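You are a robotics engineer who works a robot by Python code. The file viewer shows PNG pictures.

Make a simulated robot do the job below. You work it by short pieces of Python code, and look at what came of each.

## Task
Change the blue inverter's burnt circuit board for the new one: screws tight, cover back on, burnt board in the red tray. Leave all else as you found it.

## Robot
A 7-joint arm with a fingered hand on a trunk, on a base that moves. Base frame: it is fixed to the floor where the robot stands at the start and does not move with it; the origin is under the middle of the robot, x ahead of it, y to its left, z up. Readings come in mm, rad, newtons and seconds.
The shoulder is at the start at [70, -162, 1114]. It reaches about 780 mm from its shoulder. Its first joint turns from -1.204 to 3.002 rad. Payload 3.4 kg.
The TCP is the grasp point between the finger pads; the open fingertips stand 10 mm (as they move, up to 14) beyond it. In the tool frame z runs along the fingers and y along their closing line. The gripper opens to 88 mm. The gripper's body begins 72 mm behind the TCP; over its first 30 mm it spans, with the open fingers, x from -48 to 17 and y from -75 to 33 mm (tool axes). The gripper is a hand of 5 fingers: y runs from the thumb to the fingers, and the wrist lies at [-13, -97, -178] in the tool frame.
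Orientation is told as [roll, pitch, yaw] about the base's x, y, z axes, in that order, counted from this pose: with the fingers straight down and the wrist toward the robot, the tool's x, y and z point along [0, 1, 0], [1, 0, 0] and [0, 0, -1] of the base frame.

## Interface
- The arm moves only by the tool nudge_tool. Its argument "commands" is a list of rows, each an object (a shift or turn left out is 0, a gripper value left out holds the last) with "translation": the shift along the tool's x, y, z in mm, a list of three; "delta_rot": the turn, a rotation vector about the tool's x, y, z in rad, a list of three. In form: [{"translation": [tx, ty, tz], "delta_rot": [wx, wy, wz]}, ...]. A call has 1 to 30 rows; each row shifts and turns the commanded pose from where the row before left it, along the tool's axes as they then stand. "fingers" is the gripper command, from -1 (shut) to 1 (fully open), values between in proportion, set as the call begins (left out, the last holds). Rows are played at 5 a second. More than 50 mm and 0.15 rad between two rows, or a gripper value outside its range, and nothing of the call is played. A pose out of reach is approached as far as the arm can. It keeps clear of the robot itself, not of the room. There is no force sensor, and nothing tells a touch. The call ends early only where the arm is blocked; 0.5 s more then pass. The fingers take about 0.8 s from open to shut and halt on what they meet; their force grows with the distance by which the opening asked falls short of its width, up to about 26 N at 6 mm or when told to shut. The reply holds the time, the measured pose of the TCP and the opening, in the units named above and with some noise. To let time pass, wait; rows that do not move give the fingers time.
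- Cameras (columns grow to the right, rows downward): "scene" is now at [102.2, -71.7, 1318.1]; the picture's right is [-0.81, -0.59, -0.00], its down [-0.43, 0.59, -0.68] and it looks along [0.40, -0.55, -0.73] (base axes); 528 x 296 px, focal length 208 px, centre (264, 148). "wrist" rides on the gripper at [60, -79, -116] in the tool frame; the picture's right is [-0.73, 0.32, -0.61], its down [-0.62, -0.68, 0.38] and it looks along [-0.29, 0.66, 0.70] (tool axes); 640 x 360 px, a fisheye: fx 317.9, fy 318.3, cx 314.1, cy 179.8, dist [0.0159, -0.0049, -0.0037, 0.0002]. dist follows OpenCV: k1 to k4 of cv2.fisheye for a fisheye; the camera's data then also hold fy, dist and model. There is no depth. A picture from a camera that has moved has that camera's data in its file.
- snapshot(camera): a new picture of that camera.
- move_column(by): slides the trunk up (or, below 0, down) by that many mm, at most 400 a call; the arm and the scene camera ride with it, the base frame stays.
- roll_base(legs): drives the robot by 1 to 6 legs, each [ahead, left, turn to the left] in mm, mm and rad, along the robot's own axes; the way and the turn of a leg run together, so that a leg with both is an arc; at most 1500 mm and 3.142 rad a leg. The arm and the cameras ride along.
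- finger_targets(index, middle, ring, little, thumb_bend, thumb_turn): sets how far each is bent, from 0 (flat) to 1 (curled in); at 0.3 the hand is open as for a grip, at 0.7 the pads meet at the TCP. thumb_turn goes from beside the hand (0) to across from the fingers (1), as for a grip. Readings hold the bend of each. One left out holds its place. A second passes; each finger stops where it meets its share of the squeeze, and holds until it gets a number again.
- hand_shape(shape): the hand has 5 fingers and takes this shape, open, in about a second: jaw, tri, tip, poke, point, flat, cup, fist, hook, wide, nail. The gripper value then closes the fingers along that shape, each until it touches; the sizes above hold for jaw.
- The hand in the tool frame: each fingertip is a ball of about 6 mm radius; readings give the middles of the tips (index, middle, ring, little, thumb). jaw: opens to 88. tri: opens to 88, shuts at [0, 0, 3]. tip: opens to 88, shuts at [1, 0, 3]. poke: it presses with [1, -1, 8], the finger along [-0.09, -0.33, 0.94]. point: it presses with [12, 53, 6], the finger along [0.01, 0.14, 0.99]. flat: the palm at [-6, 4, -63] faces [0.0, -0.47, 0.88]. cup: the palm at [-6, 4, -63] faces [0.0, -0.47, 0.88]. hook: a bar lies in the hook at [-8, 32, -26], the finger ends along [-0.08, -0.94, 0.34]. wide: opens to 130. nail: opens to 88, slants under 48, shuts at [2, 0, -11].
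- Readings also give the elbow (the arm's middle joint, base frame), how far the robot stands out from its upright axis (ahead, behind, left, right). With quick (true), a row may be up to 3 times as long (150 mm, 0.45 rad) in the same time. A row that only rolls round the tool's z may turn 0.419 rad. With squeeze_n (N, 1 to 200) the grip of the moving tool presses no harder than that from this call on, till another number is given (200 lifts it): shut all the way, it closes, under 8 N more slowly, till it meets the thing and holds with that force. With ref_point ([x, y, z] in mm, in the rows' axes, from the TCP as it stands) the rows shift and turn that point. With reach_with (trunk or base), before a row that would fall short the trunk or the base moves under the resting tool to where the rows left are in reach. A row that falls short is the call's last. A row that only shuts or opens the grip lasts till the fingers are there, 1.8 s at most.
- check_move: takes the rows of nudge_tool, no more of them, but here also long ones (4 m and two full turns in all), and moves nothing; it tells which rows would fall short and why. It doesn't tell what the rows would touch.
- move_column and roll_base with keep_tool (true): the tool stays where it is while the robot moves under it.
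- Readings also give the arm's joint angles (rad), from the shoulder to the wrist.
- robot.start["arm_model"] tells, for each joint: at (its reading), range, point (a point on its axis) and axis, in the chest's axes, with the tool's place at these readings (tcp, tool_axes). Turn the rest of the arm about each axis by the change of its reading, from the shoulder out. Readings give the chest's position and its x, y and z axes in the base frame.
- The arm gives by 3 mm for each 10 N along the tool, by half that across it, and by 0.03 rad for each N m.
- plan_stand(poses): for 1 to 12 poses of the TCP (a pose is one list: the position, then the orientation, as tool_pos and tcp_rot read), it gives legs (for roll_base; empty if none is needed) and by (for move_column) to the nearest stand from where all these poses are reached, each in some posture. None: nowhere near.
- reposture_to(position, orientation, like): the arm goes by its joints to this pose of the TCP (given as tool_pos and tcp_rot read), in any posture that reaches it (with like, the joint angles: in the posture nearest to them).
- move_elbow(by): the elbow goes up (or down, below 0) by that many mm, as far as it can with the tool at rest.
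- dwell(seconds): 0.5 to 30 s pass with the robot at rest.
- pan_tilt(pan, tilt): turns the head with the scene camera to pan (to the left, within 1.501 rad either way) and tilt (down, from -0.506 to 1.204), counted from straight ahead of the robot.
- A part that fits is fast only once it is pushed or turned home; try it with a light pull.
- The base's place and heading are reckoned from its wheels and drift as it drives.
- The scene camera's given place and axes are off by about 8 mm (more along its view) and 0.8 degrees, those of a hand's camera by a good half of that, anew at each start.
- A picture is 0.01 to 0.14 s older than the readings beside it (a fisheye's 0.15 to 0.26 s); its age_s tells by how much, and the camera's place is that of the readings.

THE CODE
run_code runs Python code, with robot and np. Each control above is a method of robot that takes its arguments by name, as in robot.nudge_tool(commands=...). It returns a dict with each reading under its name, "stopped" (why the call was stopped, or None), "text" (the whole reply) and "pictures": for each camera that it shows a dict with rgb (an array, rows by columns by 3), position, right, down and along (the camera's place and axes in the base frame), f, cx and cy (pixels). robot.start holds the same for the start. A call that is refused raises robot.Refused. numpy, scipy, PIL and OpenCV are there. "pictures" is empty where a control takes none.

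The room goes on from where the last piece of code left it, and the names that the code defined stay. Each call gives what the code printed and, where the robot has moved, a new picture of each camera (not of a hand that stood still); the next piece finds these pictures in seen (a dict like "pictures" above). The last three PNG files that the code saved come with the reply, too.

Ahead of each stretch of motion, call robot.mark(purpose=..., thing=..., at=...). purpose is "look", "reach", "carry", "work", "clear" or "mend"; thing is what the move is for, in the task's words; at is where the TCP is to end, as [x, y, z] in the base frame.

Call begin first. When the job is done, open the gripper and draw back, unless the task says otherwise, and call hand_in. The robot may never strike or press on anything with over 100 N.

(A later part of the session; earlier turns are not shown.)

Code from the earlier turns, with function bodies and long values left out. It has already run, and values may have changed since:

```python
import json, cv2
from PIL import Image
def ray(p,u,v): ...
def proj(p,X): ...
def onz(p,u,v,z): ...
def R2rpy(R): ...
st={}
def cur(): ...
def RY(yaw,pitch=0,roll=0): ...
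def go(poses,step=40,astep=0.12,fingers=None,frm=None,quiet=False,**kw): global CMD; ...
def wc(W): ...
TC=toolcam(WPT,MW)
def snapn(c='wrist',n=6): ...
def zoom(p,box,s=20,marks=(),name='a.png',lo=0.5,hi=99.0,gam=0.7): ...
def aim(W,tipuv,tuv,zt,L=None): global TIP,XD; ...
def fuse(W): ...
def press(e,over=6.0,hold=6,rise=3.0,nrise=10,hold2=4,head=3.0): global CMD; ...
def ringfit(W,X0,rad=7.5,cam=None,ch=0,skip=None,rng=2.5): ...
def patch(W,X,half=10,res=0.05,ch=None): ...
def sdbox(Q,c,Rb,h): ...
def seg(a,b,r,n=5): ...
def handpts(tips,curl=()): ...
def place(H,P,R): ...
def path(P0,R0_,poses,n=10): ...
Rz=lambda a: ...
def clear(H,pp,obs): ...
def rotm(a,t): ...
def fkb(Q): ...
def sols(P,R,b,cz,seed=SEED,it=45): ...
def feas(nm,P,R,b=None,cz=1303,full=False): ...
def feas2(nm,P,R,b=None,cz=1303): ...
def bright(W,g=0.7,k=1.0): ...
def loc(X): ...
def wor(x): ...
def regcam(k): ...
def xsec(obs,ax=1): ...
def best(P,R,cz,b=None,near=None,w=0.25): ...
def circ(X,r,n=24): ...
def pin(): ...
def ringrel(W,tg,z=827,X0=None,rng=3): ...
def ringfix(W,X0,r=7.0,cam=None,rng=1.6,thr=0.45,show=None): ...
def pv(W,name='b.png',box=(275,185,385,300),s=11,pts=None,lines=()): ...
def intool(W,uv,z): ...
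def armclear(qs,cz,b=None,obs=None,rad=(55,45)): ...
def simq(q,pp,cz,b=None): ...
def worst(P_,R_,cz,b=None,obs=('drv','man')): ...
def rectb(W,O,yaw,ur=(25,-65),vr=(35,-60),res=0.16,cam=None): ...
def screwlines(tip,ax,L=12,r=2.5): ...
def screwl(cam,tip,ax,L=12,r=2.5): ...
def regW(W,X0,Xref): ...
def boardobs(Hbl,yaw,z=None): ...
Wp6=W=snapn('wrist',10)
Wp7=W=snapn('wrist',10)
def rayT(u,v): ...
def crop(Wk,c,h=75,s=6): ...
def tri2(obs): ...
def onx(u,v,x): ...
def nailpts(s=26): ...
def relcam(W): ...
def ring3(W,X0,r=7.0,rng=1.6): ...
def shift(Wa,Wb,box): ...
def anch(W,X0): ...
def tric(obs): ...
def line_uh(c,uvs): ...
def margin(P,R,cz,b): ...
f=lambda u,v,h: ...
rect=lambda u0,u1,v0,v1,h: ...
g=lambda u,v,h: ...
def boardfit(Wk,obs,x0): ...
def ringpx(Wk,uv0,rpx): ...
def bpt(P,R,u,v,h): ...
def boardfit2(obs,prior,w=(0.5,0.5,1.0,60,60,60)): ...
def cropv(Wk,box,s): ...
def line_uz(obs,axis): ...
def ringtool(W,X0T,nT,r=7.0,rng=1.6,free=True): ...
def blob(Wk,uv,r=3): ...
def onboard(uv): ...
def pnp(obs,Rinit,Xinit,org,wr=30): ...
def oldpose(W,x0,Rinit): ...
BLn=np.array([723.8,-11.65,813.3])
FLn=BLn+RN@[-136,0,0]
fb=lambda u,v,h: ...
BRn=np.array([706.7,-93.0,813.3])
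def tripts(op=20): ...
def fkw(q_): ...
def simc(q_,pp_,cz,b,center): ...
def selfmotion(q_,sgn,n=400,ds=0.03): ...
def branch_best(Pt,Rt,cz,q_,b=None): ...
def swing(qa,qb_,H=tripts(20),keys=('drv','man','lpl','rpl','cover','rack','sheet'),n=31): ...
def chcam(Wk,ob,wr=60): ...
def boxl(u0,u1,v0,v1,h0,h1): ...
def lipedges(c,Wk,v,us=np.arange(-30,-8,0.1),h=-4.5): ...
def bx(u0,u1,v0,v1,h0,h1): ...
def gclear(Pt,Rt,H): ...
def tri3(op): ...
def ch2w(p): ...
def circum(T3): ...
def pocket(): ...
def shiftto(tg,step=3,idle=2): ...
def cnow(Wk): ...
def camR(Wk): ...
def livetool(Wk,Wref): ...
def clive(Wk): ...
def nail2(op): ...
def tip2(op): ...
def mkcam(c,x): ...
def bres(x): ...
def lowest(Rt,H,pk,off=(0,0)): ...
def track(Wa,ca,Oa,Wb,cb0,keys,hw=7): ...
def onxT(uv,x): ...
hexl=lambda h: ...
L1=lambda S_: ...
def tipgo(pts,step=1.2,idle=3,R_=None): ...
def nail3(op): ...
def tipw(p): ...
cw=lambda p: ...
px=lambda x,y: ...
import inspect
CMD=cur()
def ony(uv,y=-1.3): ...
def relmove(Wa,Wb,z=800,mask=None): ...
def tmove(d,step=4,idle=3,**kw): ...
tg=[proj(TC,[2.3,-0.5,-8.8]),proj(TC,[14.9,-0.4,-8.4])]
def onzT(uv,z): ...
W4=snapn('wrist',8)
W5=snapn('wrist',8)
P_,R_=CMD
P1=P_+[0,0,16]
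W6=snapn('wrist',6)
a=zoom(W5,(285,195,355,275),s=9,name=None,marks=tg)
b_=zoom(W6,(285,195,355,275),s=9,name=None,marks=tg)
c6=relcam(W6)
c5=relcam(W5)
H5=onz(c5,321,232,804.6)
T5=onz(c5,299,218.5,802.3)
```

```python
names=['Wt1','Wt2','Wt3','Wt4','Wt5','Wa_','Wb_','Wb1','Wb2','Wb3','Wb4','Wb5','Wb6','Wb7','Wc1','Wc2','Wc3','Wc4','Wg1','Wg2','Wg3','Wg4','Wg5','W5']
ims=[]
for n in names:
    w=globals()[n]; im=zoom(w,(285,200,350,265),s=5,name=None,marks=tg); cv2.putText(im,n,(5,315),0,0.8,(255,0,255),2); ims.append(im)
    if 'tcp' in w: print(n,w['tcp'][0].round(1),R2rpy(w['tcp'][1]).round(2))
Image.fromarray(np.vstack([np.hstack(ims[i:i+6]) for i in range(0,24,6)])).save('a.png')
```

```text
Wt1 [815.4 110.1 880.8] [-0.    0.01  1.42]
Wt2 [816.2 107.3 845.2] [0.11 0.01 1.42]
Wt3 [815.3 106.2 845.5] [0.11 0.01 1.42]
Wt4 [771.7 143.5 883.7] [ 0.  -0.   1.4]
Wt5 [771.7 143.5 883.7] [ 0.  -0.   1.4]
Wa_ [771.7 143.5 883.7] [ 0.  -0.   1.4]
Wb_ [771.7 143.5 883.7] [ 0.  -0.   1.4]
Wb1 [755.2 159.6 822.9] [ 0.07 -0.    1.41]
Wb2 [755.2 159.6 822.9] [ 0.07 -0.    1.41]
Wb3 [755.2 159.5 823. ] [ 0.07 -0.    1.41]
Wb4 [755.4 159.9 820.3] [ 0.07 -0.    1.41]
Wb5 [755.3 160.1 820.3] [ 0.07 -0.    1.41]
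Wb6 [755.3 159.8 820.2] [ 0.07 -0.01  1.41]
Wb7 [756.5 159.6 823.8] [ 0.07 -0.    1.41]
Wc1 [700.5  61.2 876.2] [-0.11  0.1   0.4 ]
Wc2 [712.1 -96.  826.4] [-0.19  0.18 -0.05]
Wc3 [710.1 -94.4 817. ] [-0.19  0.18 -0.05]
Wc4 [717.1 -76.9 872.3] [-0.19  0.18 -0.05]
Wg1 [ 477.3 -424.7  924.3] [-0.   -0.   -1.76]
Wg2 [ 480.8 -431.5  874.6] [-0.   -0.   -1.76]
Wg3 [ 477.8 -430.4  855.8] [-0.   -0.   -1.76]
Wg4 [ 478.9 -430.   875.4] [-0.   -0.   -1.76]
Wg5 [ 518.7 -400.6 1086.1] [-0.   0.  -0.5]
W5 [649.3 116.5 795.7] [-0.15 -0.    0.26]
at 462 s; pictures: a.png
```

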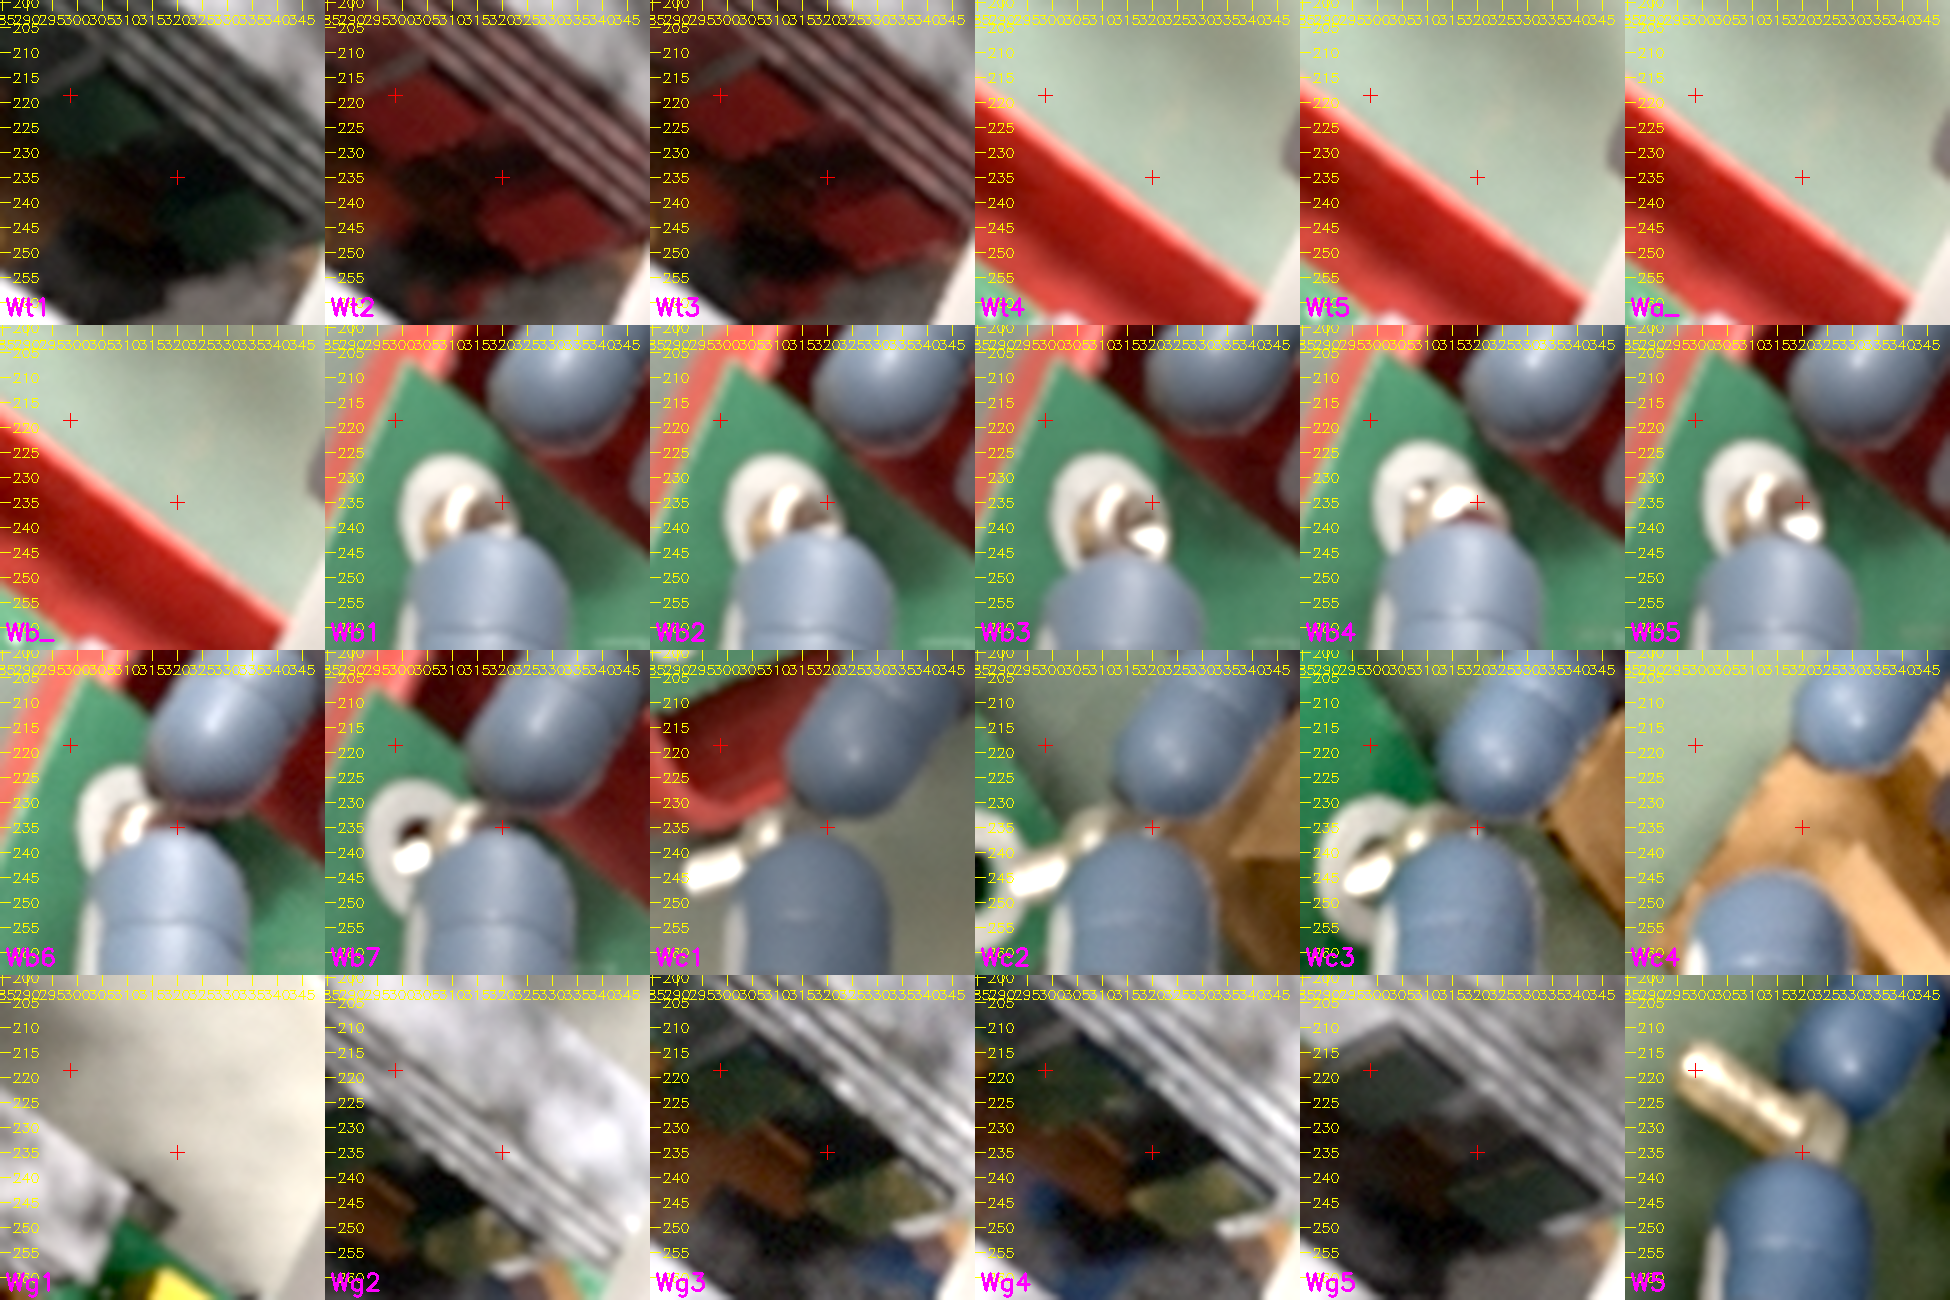

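```python
names=[k for k in globals() if k.startswith('W') and isinstance(globals()[k],dict) and 'tcp' in globals()[k] and globals()[k]['tcp'][0][2]<835 and globals()[k]['tcp'][0][0]>600]
names=[n for n in names if not n.startswith('Wb') and not n.startswith('Wc') and n not in ('W','W0','W1','W2','W3','W6','Wp')]
print(len(names))
ims=[]
for n in names[:30]:
    w=globals()[n]; im=zoom(w,(285,200,350,265),s=5,name=None,marks=tg); cv2.putText(im,n,(5,315),0,0.8,(255,0,255),2); ims.append(im)
    print(n,w['tcp'][0].round(1),R2rpy(w['tcp'][1]).round(2))
while len(ims)%6: ims.append(ims[-1]*0)
Image.fromarray(np.vstack([np.hstack(ims[i:i+6]) for i in range(0,len(ims),6)])).save('a.png')
```

```text
24
W4 [649.1 116.3 795.9] [-0.15 -0.    0.26]
W5 [649.3 116.5 795.7] [-0.15 -0.    0.26]
W68 [726.   -5.5 818.7] [-0.04  0.   -0.46]
W69 [726.2  -5.3 818.7] [-0.04  0.   -0.46]
W70 [726.   -3.8 813.3] [-0.03 -0.   -0.46]
W71 [723.5  -6.5 813.9] [-0.19  0.   -0.46]
W72 [723.1  -8.  811.4] [-0.19  0.   -0.46]
W73 [723.9  -7.  811.5] [-0.19  0.   -0.46]
W74 [721.2 -10.2 809.3] [-0.19  0.   -0.46]
W75 [720.8 -13.9 810.4] [-0.19  0.   -0.46]
W76 [720.8 -14.  810.4] [-0.19  0.   -0.46]
W77 [718.6 -14.7 830.5] [-0.15  0.   -0.5 ]
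Wp1 [712.5 -23.7 812.7] [-0.15  0.01 -0.76]
Wp2 [712.6 -23.8 812.8] [-0.15  0.01 -0.76]
Wp3 [711.9 -24.7 809. ] [-0.15  0.   -0.76]
Wp4 [714.  -22.2 815.9] [-0.15  0.   -0.76]
Wp5 [713.9 -22.2 815.7] [-0.15  0.01 -0.76]
Wp6 [708.5 -24.8 811. ] [-0.15  0.01 -0.76]
Wp7 [710.1 -25.2 810. ] [-0.15  0.01 -0.76]
Wp8 [710.6 -22.4 817.1] [-0.15  0.   -0.76]
Wp9 [709.9 -23.  818.8] [-0.15  0.   -0.76]
Wq1 [726.1 -25.7 822. ] [-0.86  0.12 -0.15]
Wq2 [724.5 -19.7 815.5] [-0.86  0.12 -0.15]
Wq3 [725.9 -18.6 814.1] [-0.86  0.12 -0.15]
at 462 s; pictures: a.png
```

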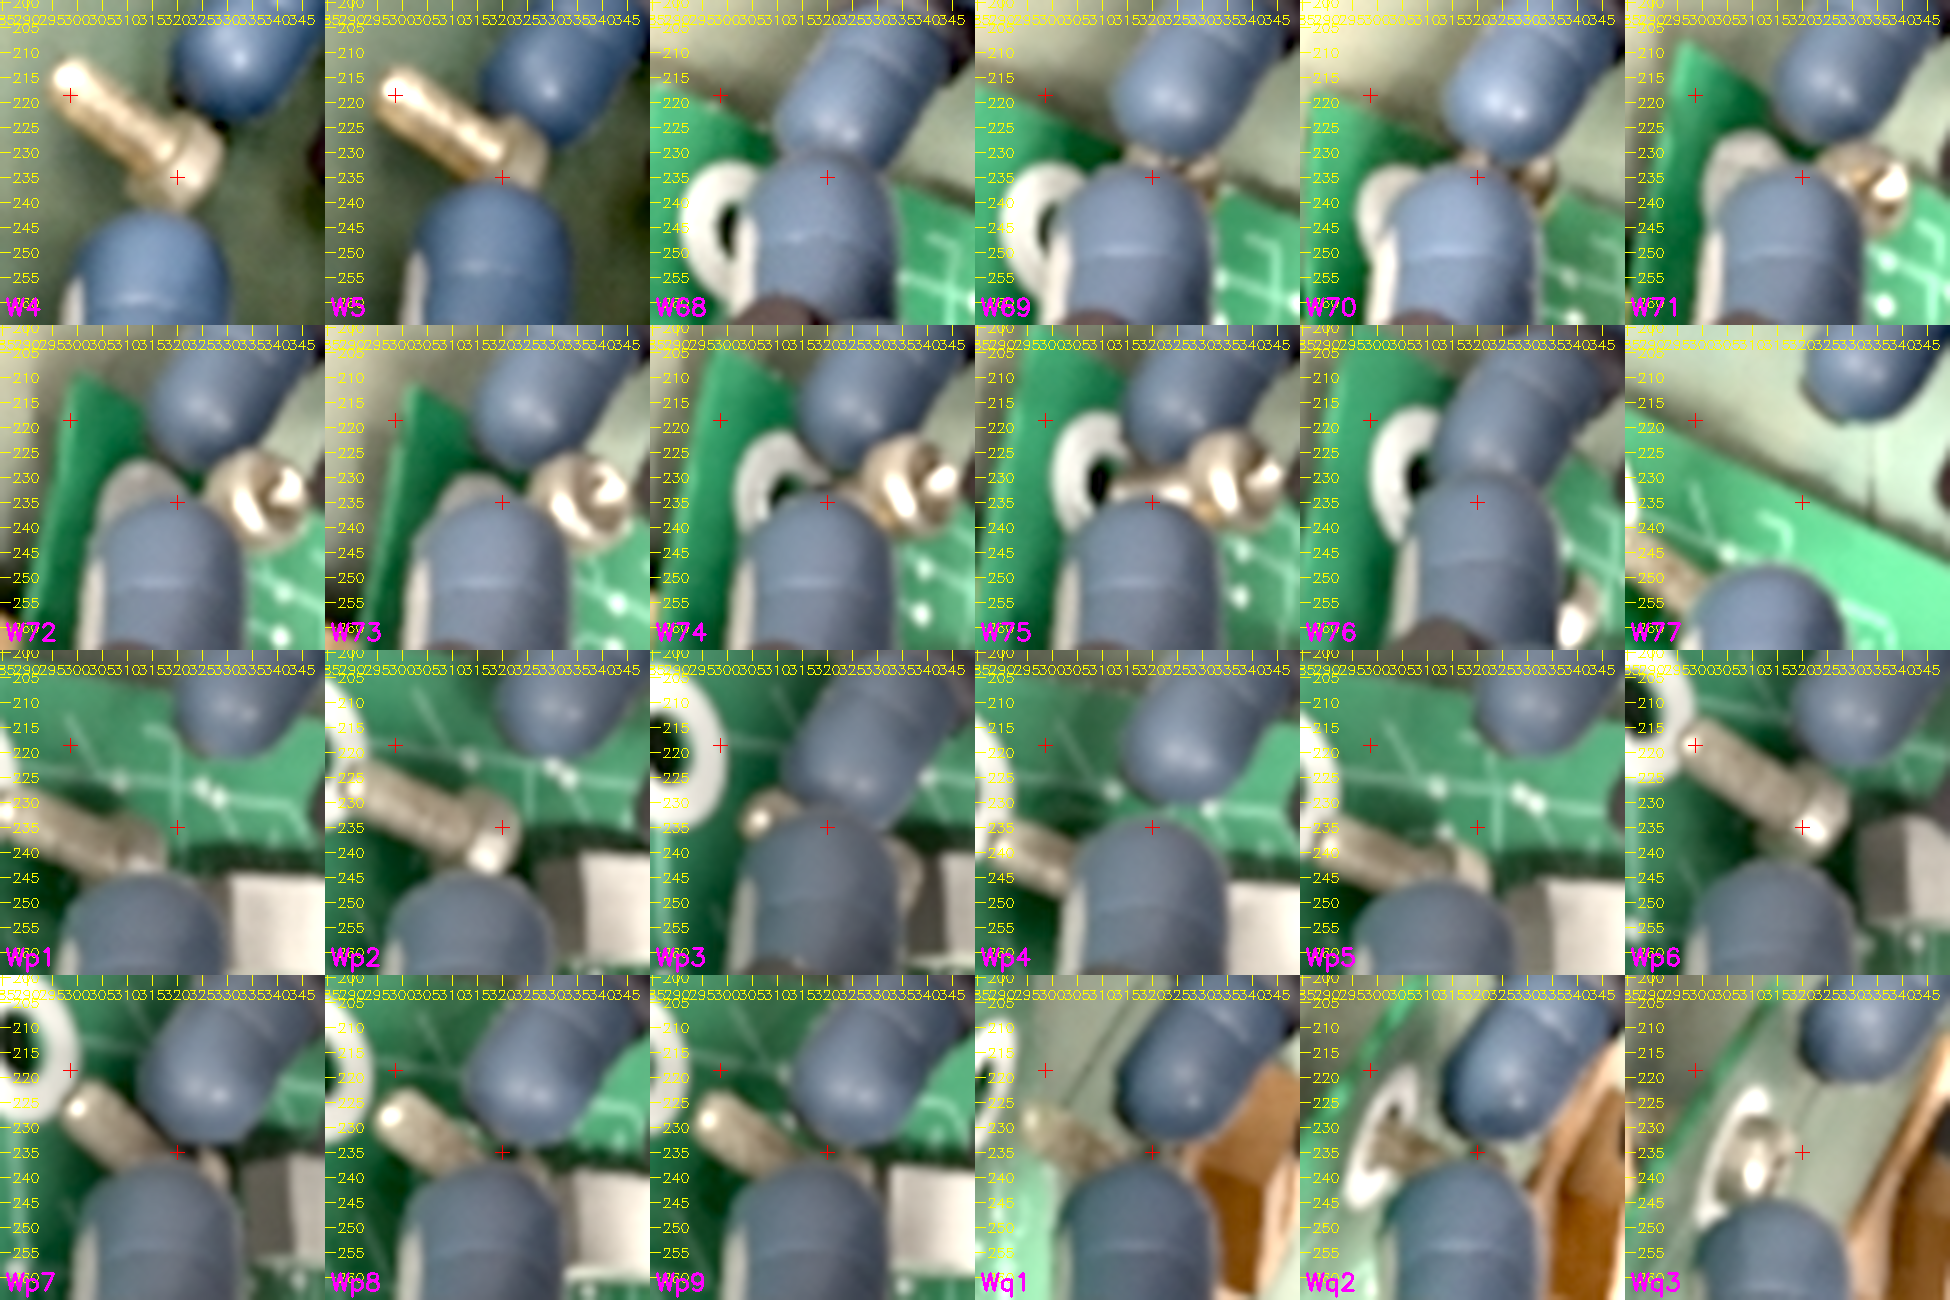

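```python
for y in (-2.5,-1.5,-0.5): print('Wp7 tip',ony((301.5,227.5),y).round(1),'Wp9',ony((297.5,229),y).round(1))
H=onz(c6,294.5,239.7,804.6); T=onz(c6,273.7,226,802.3); d=T-H; yw=np.arctan2(-d[0],d[1]); print(H,T,yw)
robot.mark(purpose='mend', thing='screw that slipped from the pinch', at=[649,119,796])
Rg=RY(yw+0.003,0,-0.149)
Pg=H-Rg@np.array([0.3,-0.2,-8.2]); print(Pg, CMD[0], cur()[0])
P1=Pg-np.array([1.0,-0.5,-1.3])+[0,0,2.5]
r=go([(CMD[0],CMD[1]),(P1+[0,0,6],Rg,6),(P1,Rg,3),(P1,Rg),(P1,Rg),(P1,Rg)],fingers=2*13/88-1)
W1=snapn('wrist',8); P,R=cur()
tg2=[proj(TC,[0.3,-0.2,-8.2]),proj(TC,[12.9,-0.1,-7.8])]
zoom(W1,(275,195,355,265),s=12,name='a.png',marks=tg2); print(tg2,st['fingertips'], P-CMD[0], R.T@(H-P))
```

```text
Wp7 tip [11.5 -2.5 -7.5] Wp9 [11.7 -2.5 -4.6]
Wp7 tip [10.8 -1.5 -6. ] Wp9 [11.  -1.5 -3.2]
Wp7 tip [10.2 -0.5 -4.6] Wp9 [10.3 -0.5 -1.7]
[648.216 119.87  804.6  ] [644.413 131.611 802.3  ] 0.31325219330013104
[648.877 118.493 796.535] [648.046 116.725 813.06 ] [649.2 116.1 813.2]
stop None t 464.6 pos [649.2, 119.5, 799.7] rot [-0.149, -0.005, 0.314] w 12.0 q [0.429, 0.567, -1.428, 1.23, -0.253, -0.674, 1.426] elb [449.0, -48.0, 1164.0]
[array([322.486, 237.362]), array([301.443, 221.216])] [[1.6, 12.7, -10.6], [-7.2, -3.2, -38.9], [-21.0, -5.7, -45.7], [-31.4, -6.6, -51.9], [2.1, -13.4, -10.7]] [ 1.323  0.507 -0.635] [-0.08  -0.797 -4.947]
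at 465 s; pictures: scene, wrist, a.png
```

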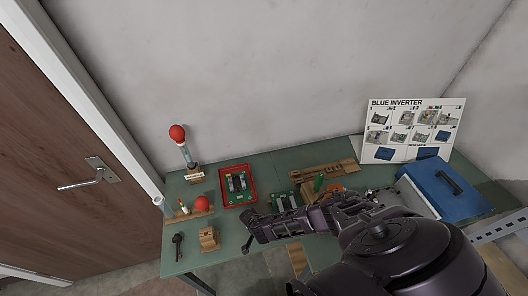

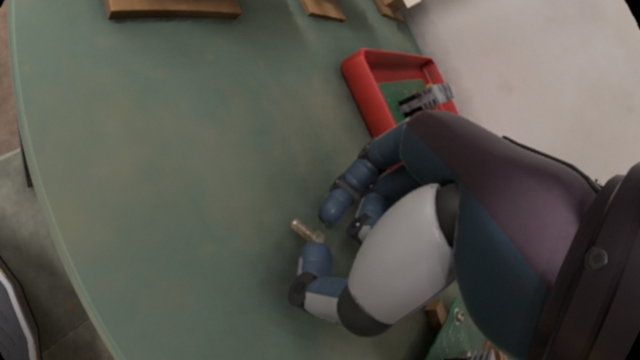

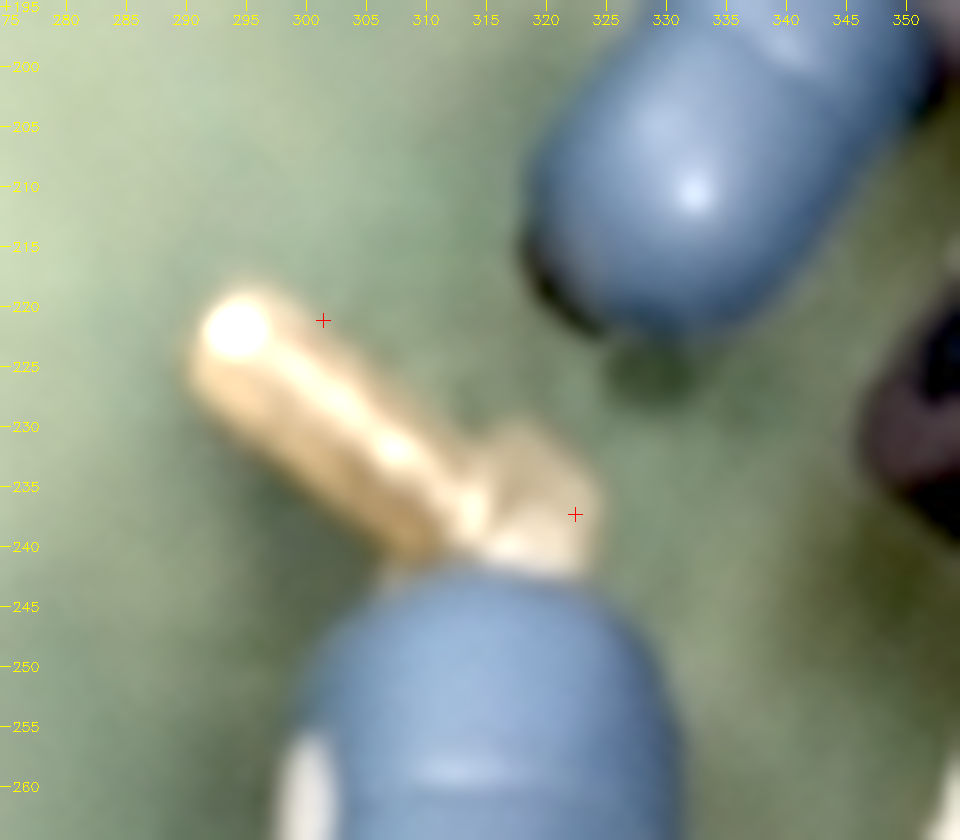

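```python
for z in (-4,-5,-6): print(z,onzT((316,239.7),z).round(1),onzT((294.7,223.5),z+0.4).round(1))
h=onzT((316,239.7),-5.0); d=h-np.array([0.0,-0.2,-8.0]); print(d)
r=tmove(d,step=2)
W2=snapn('wrist',8); P,R=cur()
a=zoom(W1,(285,195,355,275),s=9,name=None,marks=tg2); b_=zoom(W2,(285,195,355,275),s=9,name=None,marks=tg2); Image.fromarray(np.hstack([a,b_])).save('b.png'); print(st['fingertips'], P-CMD[0])
```

```text
-4 [ 0.7 -0.5 -4. ] [13.6 -0.4 -3.6]
-5 [ 1.2 -1.2 -5. ] [14.  -1.1 -4.6]
-6 [ 1.7 -1.9 -6. ] [14.4 -1.8 -5.6]
[ 1.2   -0.978  3.   ]
stop None t 465.7 pos [648.1, 118.5, 794.8] rot [-0.149, -0.005, 0.314] w 12.7 q [0.424, 0.56, -1.422, 1.215, -0.265, -0.665, 1.433] elb [445.7, -47.0, 1165.0]
[[1.5, 12.2, -10.9], [-7.2, -3.2, -38.9], [-21.0, -5.7, -45.7], [-31.4, -6.6, -51.9], [2.1, -13.4, -10.7]] [ 1.384 -0.894 -2.39 ]
at 466 s; pictures: scene, wrist, b.png
```

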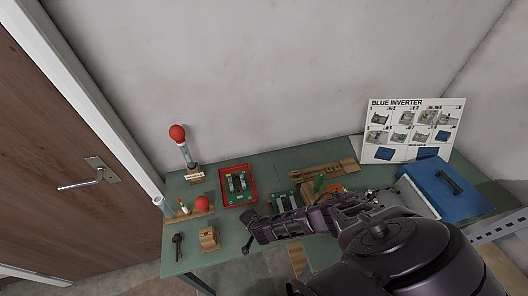

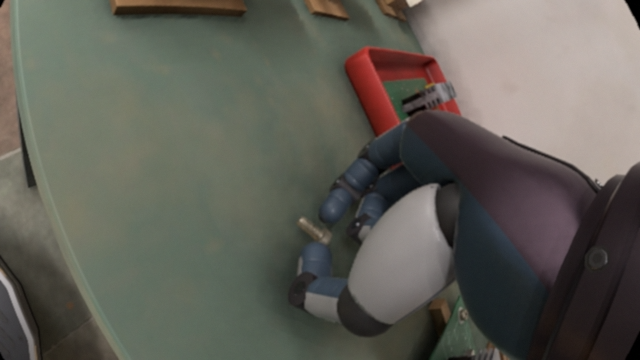

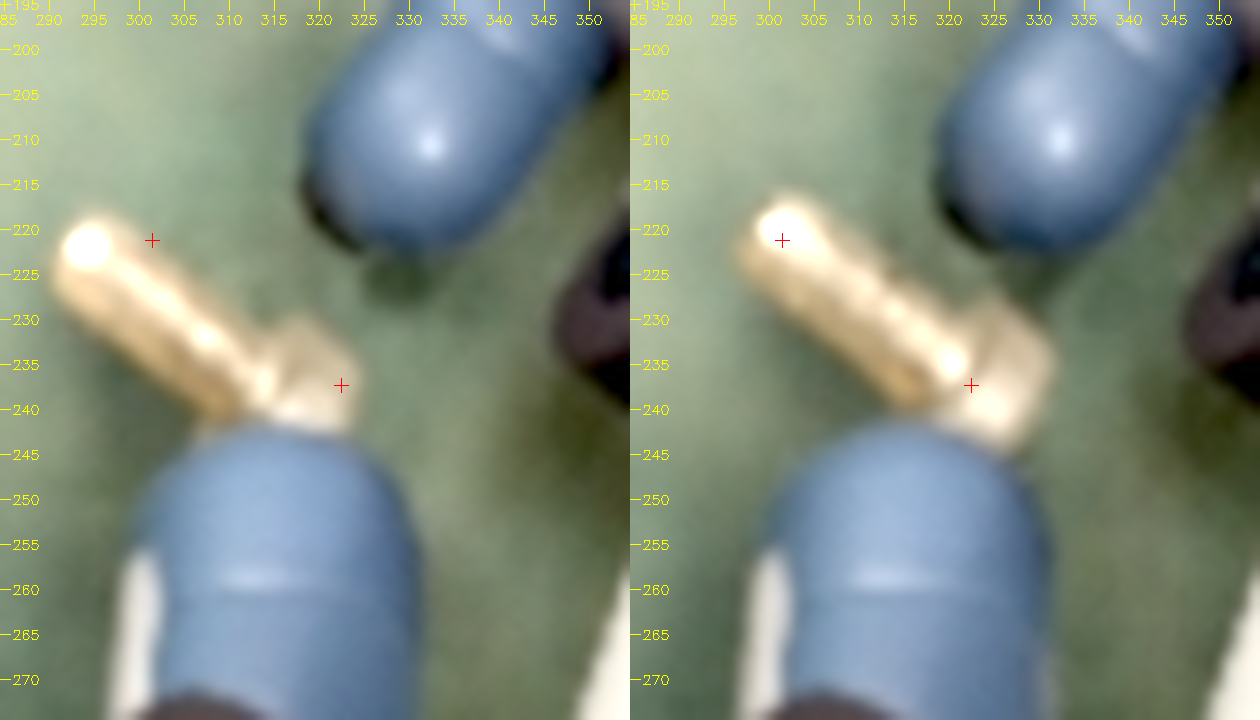

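```python
P_,R_=CMD
r=go([(P_,R_)]*5,fingers=-1,squeeze_n=3)
W5=snapn('wrist',8)
a=zoom(Wp7,(285,195,355,275),s=9,name=None,marks=tg2); b_=zoom(W5,(285,195,355,275),s=9,name=None,marks=tg2); Image.fromarray(np.hstack([a,b_])).save('b.png'); print(st['fingertips'])
```

```text
stop None t 467.3 pos [647.9, 118.3, 794.5] rot [-0.149, -0.005, 0.314] w 7.2 q [0.424, 0.56, -1.424, 1.215, -0.265, -0.665, 1.433] elb [445.7, -47.0, 1165.0]
[[2.9, 8.6, -10.8], [-6.8, -2.7, -44.1], [-21.2, -5.0, -51.3], [-30.2, -6.7, -55.7], [1.2, -8.8, -11.9]]
at 467 s; pictures: scene, wrist, b.png
```

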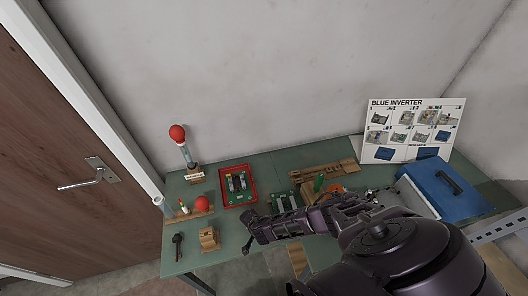

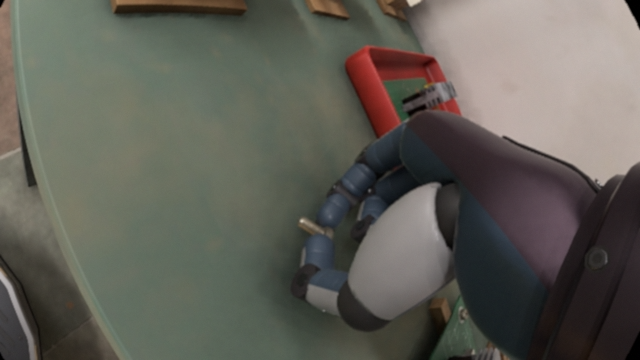

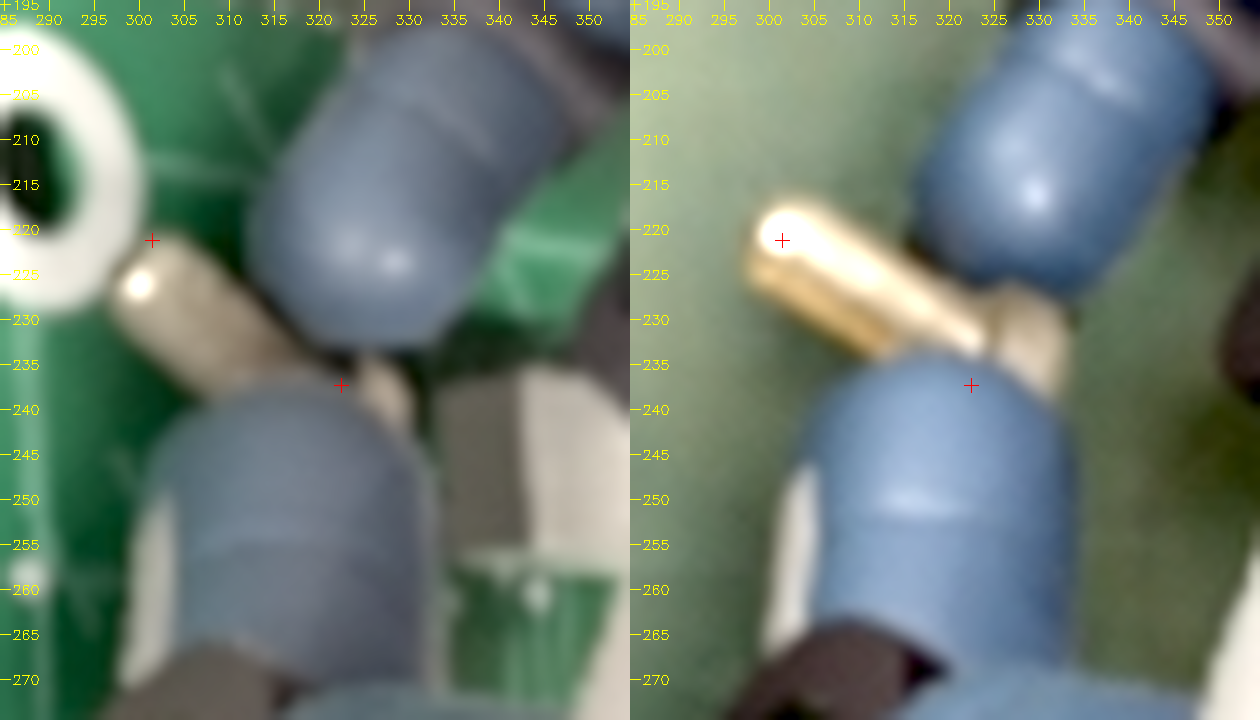

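```python
P_,R_=CMD
xh=R_[:,0].copy(); xh[2]=0; xh/=np.linalg.norm(xh)
P1=P_+xh*2.5+[0,0,0.2]
r=go([(P_,R_),(P_,R_),(P_+[0,0,0.8],R_),(P1+[0,0,0.8],R_),(P1,R_),(P1,R_),(P1,R_),(P1,R_)],fingers=2*13/88-1)
W2=snapn('wrist',8)
tg3=[proj(TC,[-2.3,-0.2,-8.0]),proj(TC,[10.3,-0.1,-7.6])]
a=zoom(W5,(285,195,355,275),s=9,name=None,marks=tg3); b_=zoom(W2,(285,195,355,275),s=9,name=None,marks=tg3); Image.fromarray(np.hstack([a,b_])).save('b.png'); print(st['fingertips'])
```

```text
stop None t 469.9 pos [647.4, 121.5, 795.2] rot [-0.149, -0.005, 0.314] w 13.4 q [0.422, 0.555, -1.422, 1.213, -0.265, -0.668, 1.431] elb [448.6, -44.1, 1163.7]
[[2.1, 12.0, -11.4], [-6.6, -3.0, -40.2], [-21.1, -7.1, -47.0], [-29.7, -6.9, -53.3], [2.3, -13.4, -12.4]]
at 470 s; pictures: scene, wrist, b.png
```

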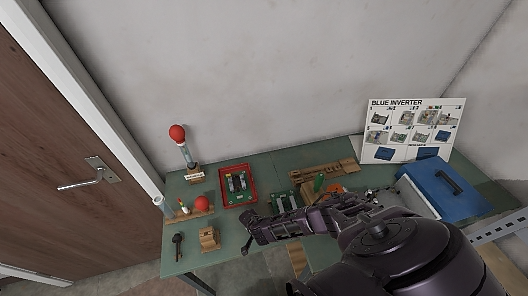

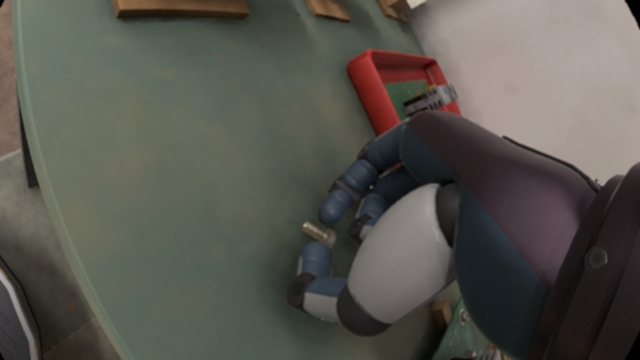

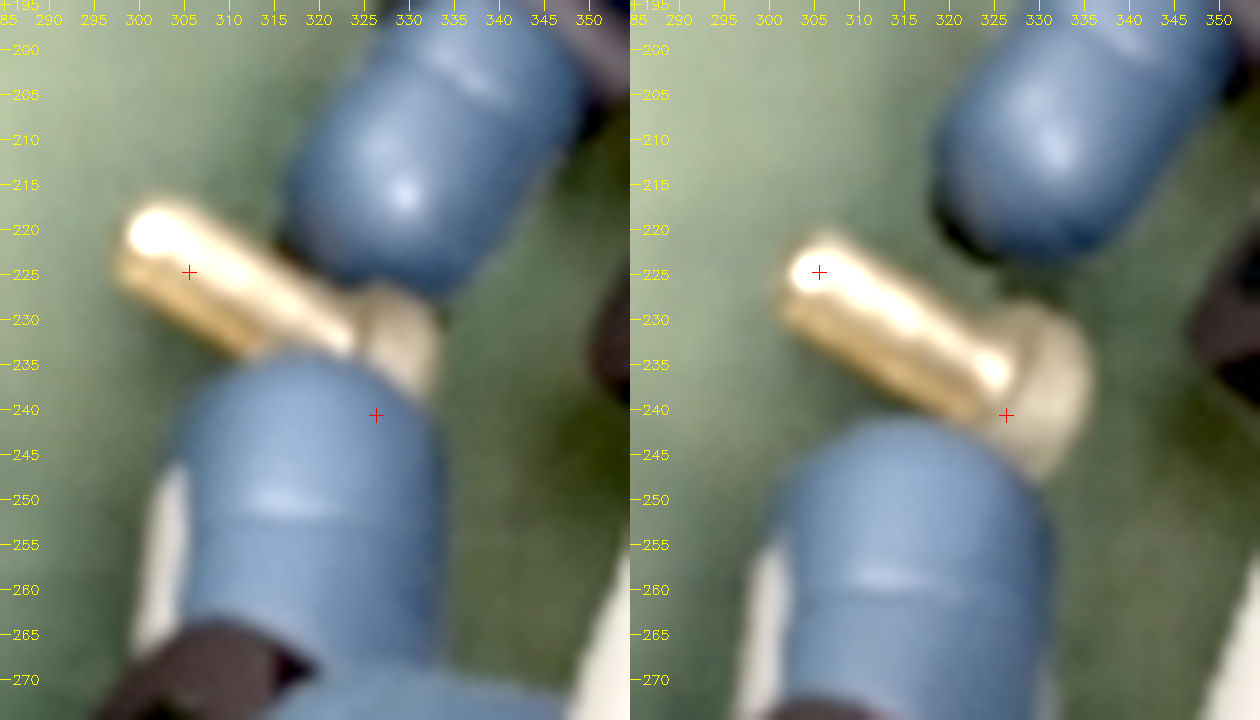

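```python
P_,R_=CMD
r=go([(P_,R_)]*5,fingers=-1,squeeze_n=4)
W5=snapn('wrist',8)
a=zoom(Wp7,(285,195,355,275),s=9,name=None,marks=tg3); b_=zoom(W5,(285,195,355,275),s=9,name=None,marks=tg3); Image.fromarray(np.hstack([a,b_])).save('b.png'); print(st['fingertips'])
```

```text
stop None t 471.5 pos [647.6, 121.2, 795.4] rot [-0.149, -0.005, 0.314] w 0.9 q [0.424, 0.555, -1.422, 1.215, -0.264, -0.668, 1.431] elb [448.6, -44.1, 1163.7]
[[4.2, 3.6, -10.3], [-7.4, -2.5, -46.1], [-21.0, -6.2, -50.9], [-31.4, -6.4, -57.4], [1.6, -7.3, -12.6]]
at 472 s; pictures: scene, wrist, b.png
```

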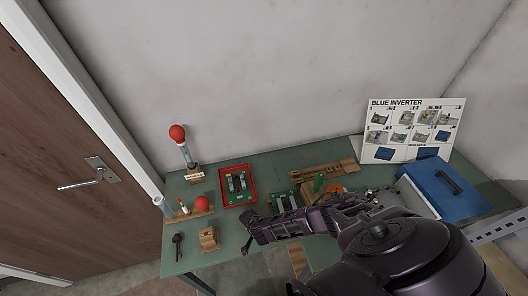

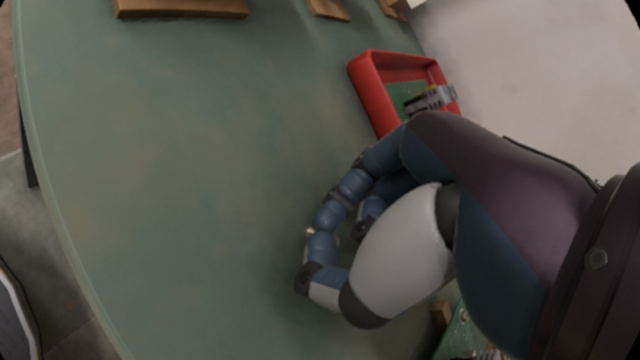

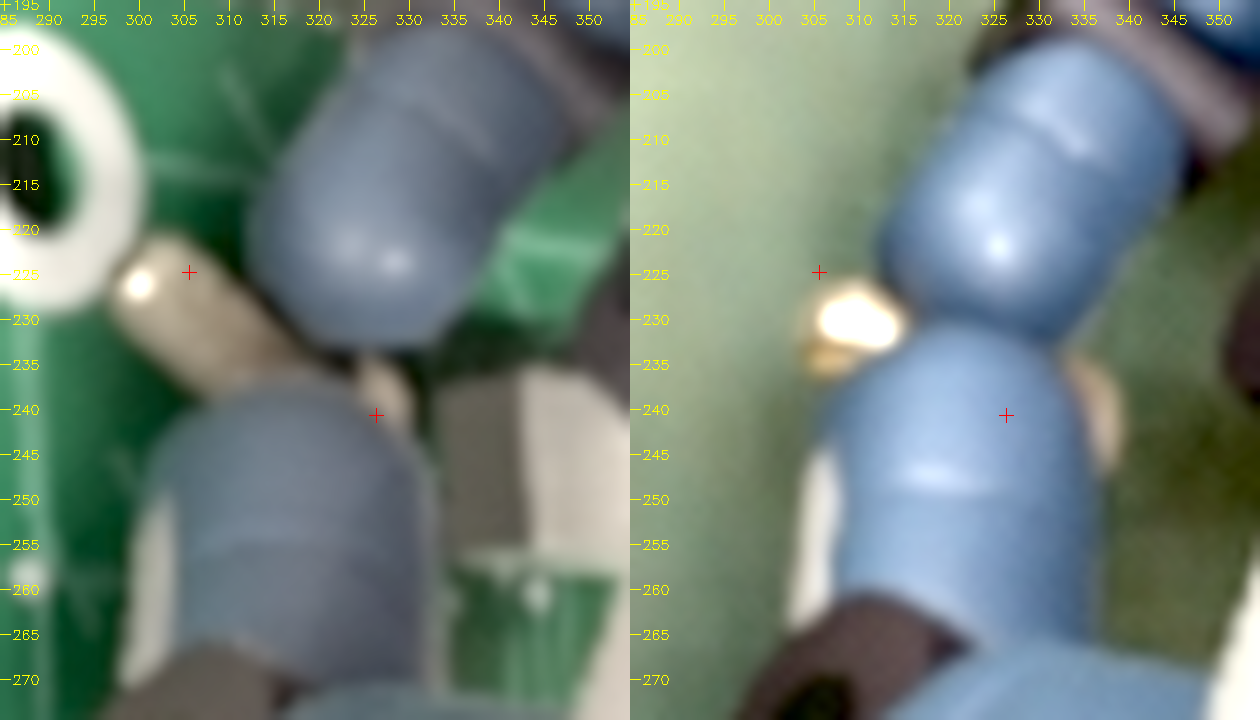

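```python
def onxT_(uv,x):
    o,d=ray(TC,*uv); return o+d*(x-o[0])/d[0]
print('Wp7 index',onzT((325,221),-9.8).round(1),'thumb',onzT((317.5,252),-11).round(1))
print('Wb6 index',onzT((326,220),-9.8).round(1),'thumb',onzT((318,249.5),-11).round(1))
P_,R_=CMD
P1=P_-xh*3.0+[0,0,2.0]
r=go([(P_,R_),(P_,R_),(P_,R_),(P_+[0,0,2],R_),(P1,R_),(P1,R_),(P1,R_),(P1,R_)],fingers=2*13.5/88-1)
W2=snapn('wrist',8)
tg4=[proj(TC,[1.3,-0.7,-6.0]),proj(TC,[13.9,-0.7,-5.6])]
a=zoom(Wp6,(285,195,355,275),s=9,name=None,marks=tg4); b_=zoom(W2,(285,195,355,275),s=9,name=None,marks=tg4); Image.fromarray(np.hstack([a,b_])).save('b.png'); print(st['fingertips'])
```

```text
Wp7 index [ 3.1  6.8 -9.8] thumb [  1.5  -9.9 -11. ]
Wb6 index [ 2.8  7.6 -9.8] thumb [  1.7  -8.7 -11. ]
stop None t 473.9 pos [648.9, 119.2, 797.0] rot [-0.149, -0.005, 0.314] w 13.7 q [0.424, 0.564, -1.421, 1.225, -0.26, -0.67, 1.426] elb [451.5, -52.4, 1162.7]
[[1.7, 13.1, -10.9], [-6.9, -3.1, -40.0], [-21.2, -6.0, -47.3], [-30.3, -8.0, -53.2], [2.2, -12.7, -11.5]]
at 474 s; pictures: scene, wrist, b.png
```

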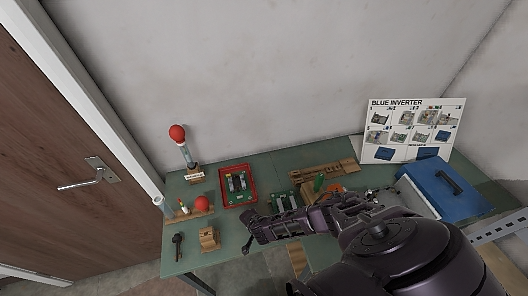

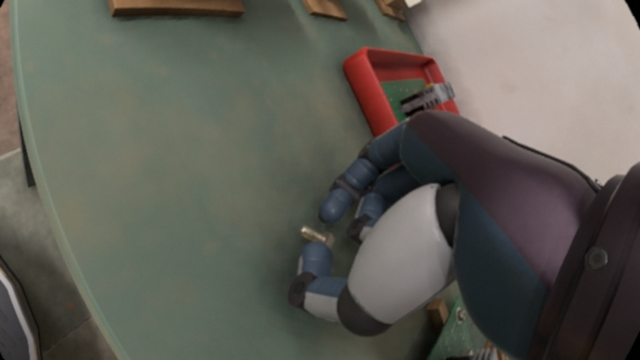

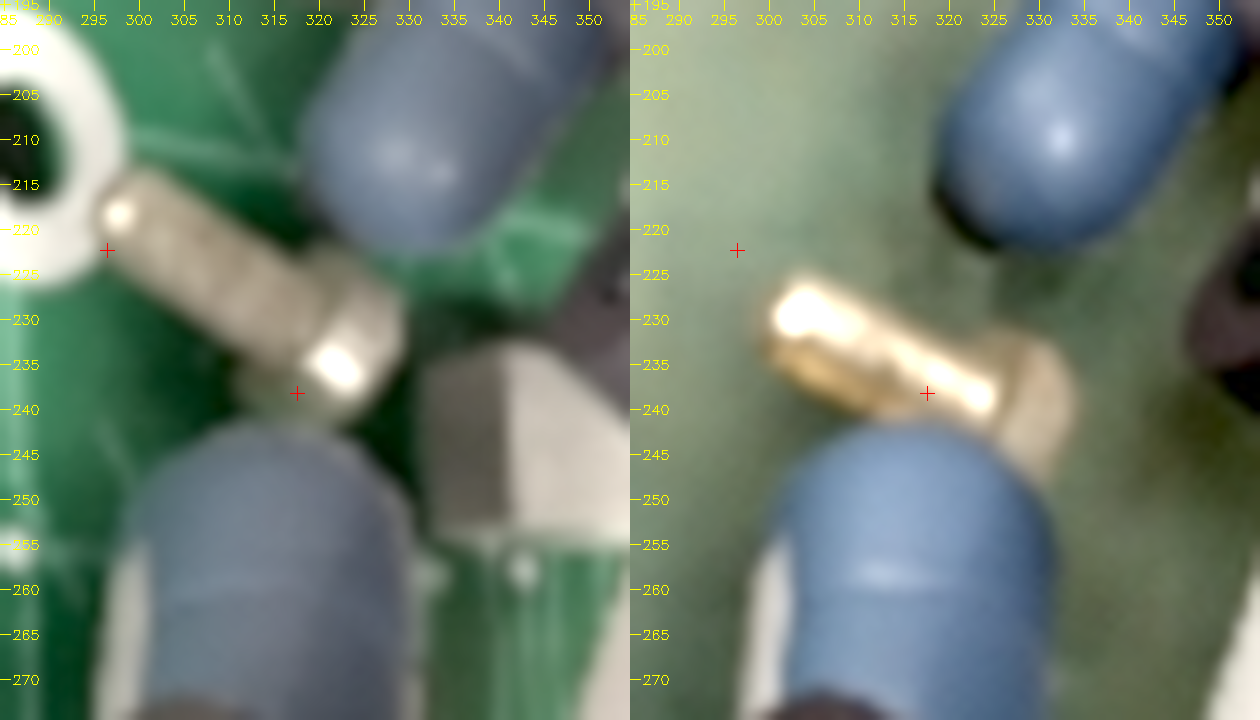

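```python
h=onzT((325.5,241.5),-6.6); t=onzT((303.5,231),-6.2); print(h,t,np.arctan2(t[1]-h[1],t[0]-h[0]))
print('nail',[onzT(uv,-4.5).round(1) for uv in [(318.5,215),(322,219.5),(326,222)]])
P_,R_=CMD
ang=np.arctan2(t[1]-h[1],t[0]-h[0])
Hw=P_+R_@h
yw=R2rpy(R_)[2]-ang*0.8
Rg=RY(yw,0,-0.149)
P1=Hw-Rg@np.array([1.8,-0.5,-6.4]); print(P1-P_,yw)
r=go([(P1,Rg,2),(P1,Rg),(P1,Rg),(P1,Rg)],astep=0.06)
W2=snapn('wrist',8)
tg4=[proj(TC,[1.8,-0.5,-6.4]),proj(TC,[14.4,-0.5,-6.0])]
a=zoom(Wp6,(285,195,355,275),s=9,name=None,marks=tg4); b_=zoom(W2,(285,195,355,275),s=9,name=None,marks=tg4); Image.fromarray(np.hstack([a,b_])).save('b.png'); print(st['fingertips'])
```

```text
[-2.889  0.16  -6.6  ] [ 9.308 -2.436 -6.2  ] -0.2096867186810782
nail [array([ 4.7, 11.3, -4.5]), array([ 2. , 10.6, -4.5]), array([-0.5, 10.9, -4.5])]
[ 2.449 -3.919  0.894] 0.48400156824499363
stop None t 475.2 pos [650.0, 115.0, 798.0] rot [-0.15, 0.0, 0.484] w 13.8 q [0.456, 0.602, -1.468, 1.21, -0.271, -0.525, 1.351] elb [452.3, -60.4, 1172.5]
[[1.7, 13.1, -10.9], [-6.9, -3.1, -40.0], [-21.2, -6.0, -47.3], [-31.0, -6.8, -52.1], [1.8, -15.3, -11.5]]
at 475 s; pictures: scene, wrist, b.png
```

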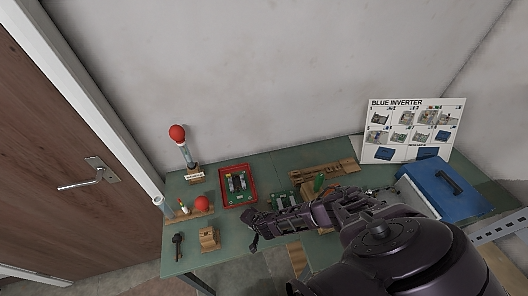

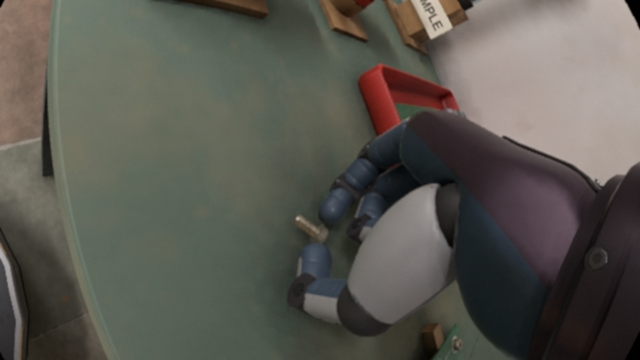

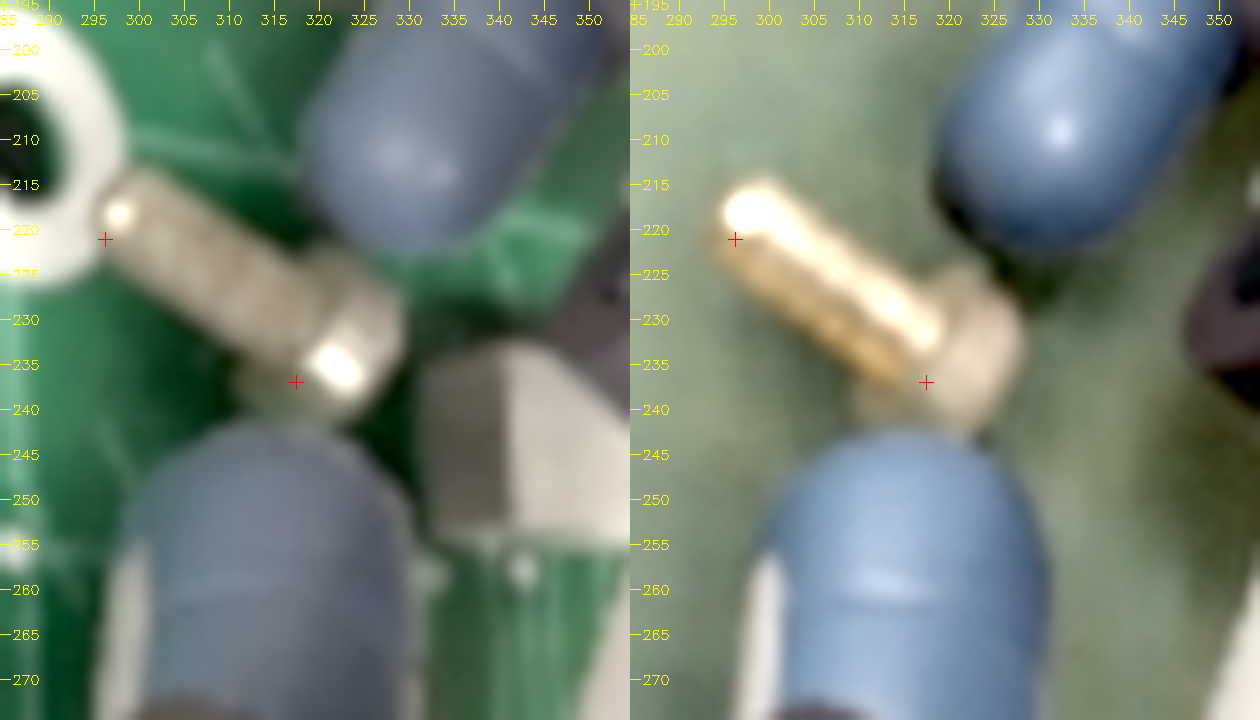

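```python
P_,R_=CMD
r=go([(P_,R_)]*5,fingers=-1,squeeze_n=2)
W5=snapn('wrist',8)
a=zoom(Wp7,(285,195,355,275),s=9,name=None,marks=tg4); b_=zoom(W5,(285,195,355,275),s=9,name=None,marks=tg4); Image.fromarray(np.hstack([a,b_])).save('b.png'); print(st['fingertips'])
```

```text
stop None t 476.8 pos [650.0, 115.0, 798.2] rot [-0.15, 0.0, 0.482] w 6.0 q [0.456, 0.602, -1.468, 1.211, -0.271, -0.525, 1.351] elb [452.3, -60.4, 1172.5]
[[3.2, 7.8, -11.0], [-6.8, -2.6, -41.9], [-21.2, -4.7, -48.9], [-31.2, -7.6, -54.5], [2.5, -10.3, -11.1]]
at 477 s; pictures: scene, wrist, b.png
```

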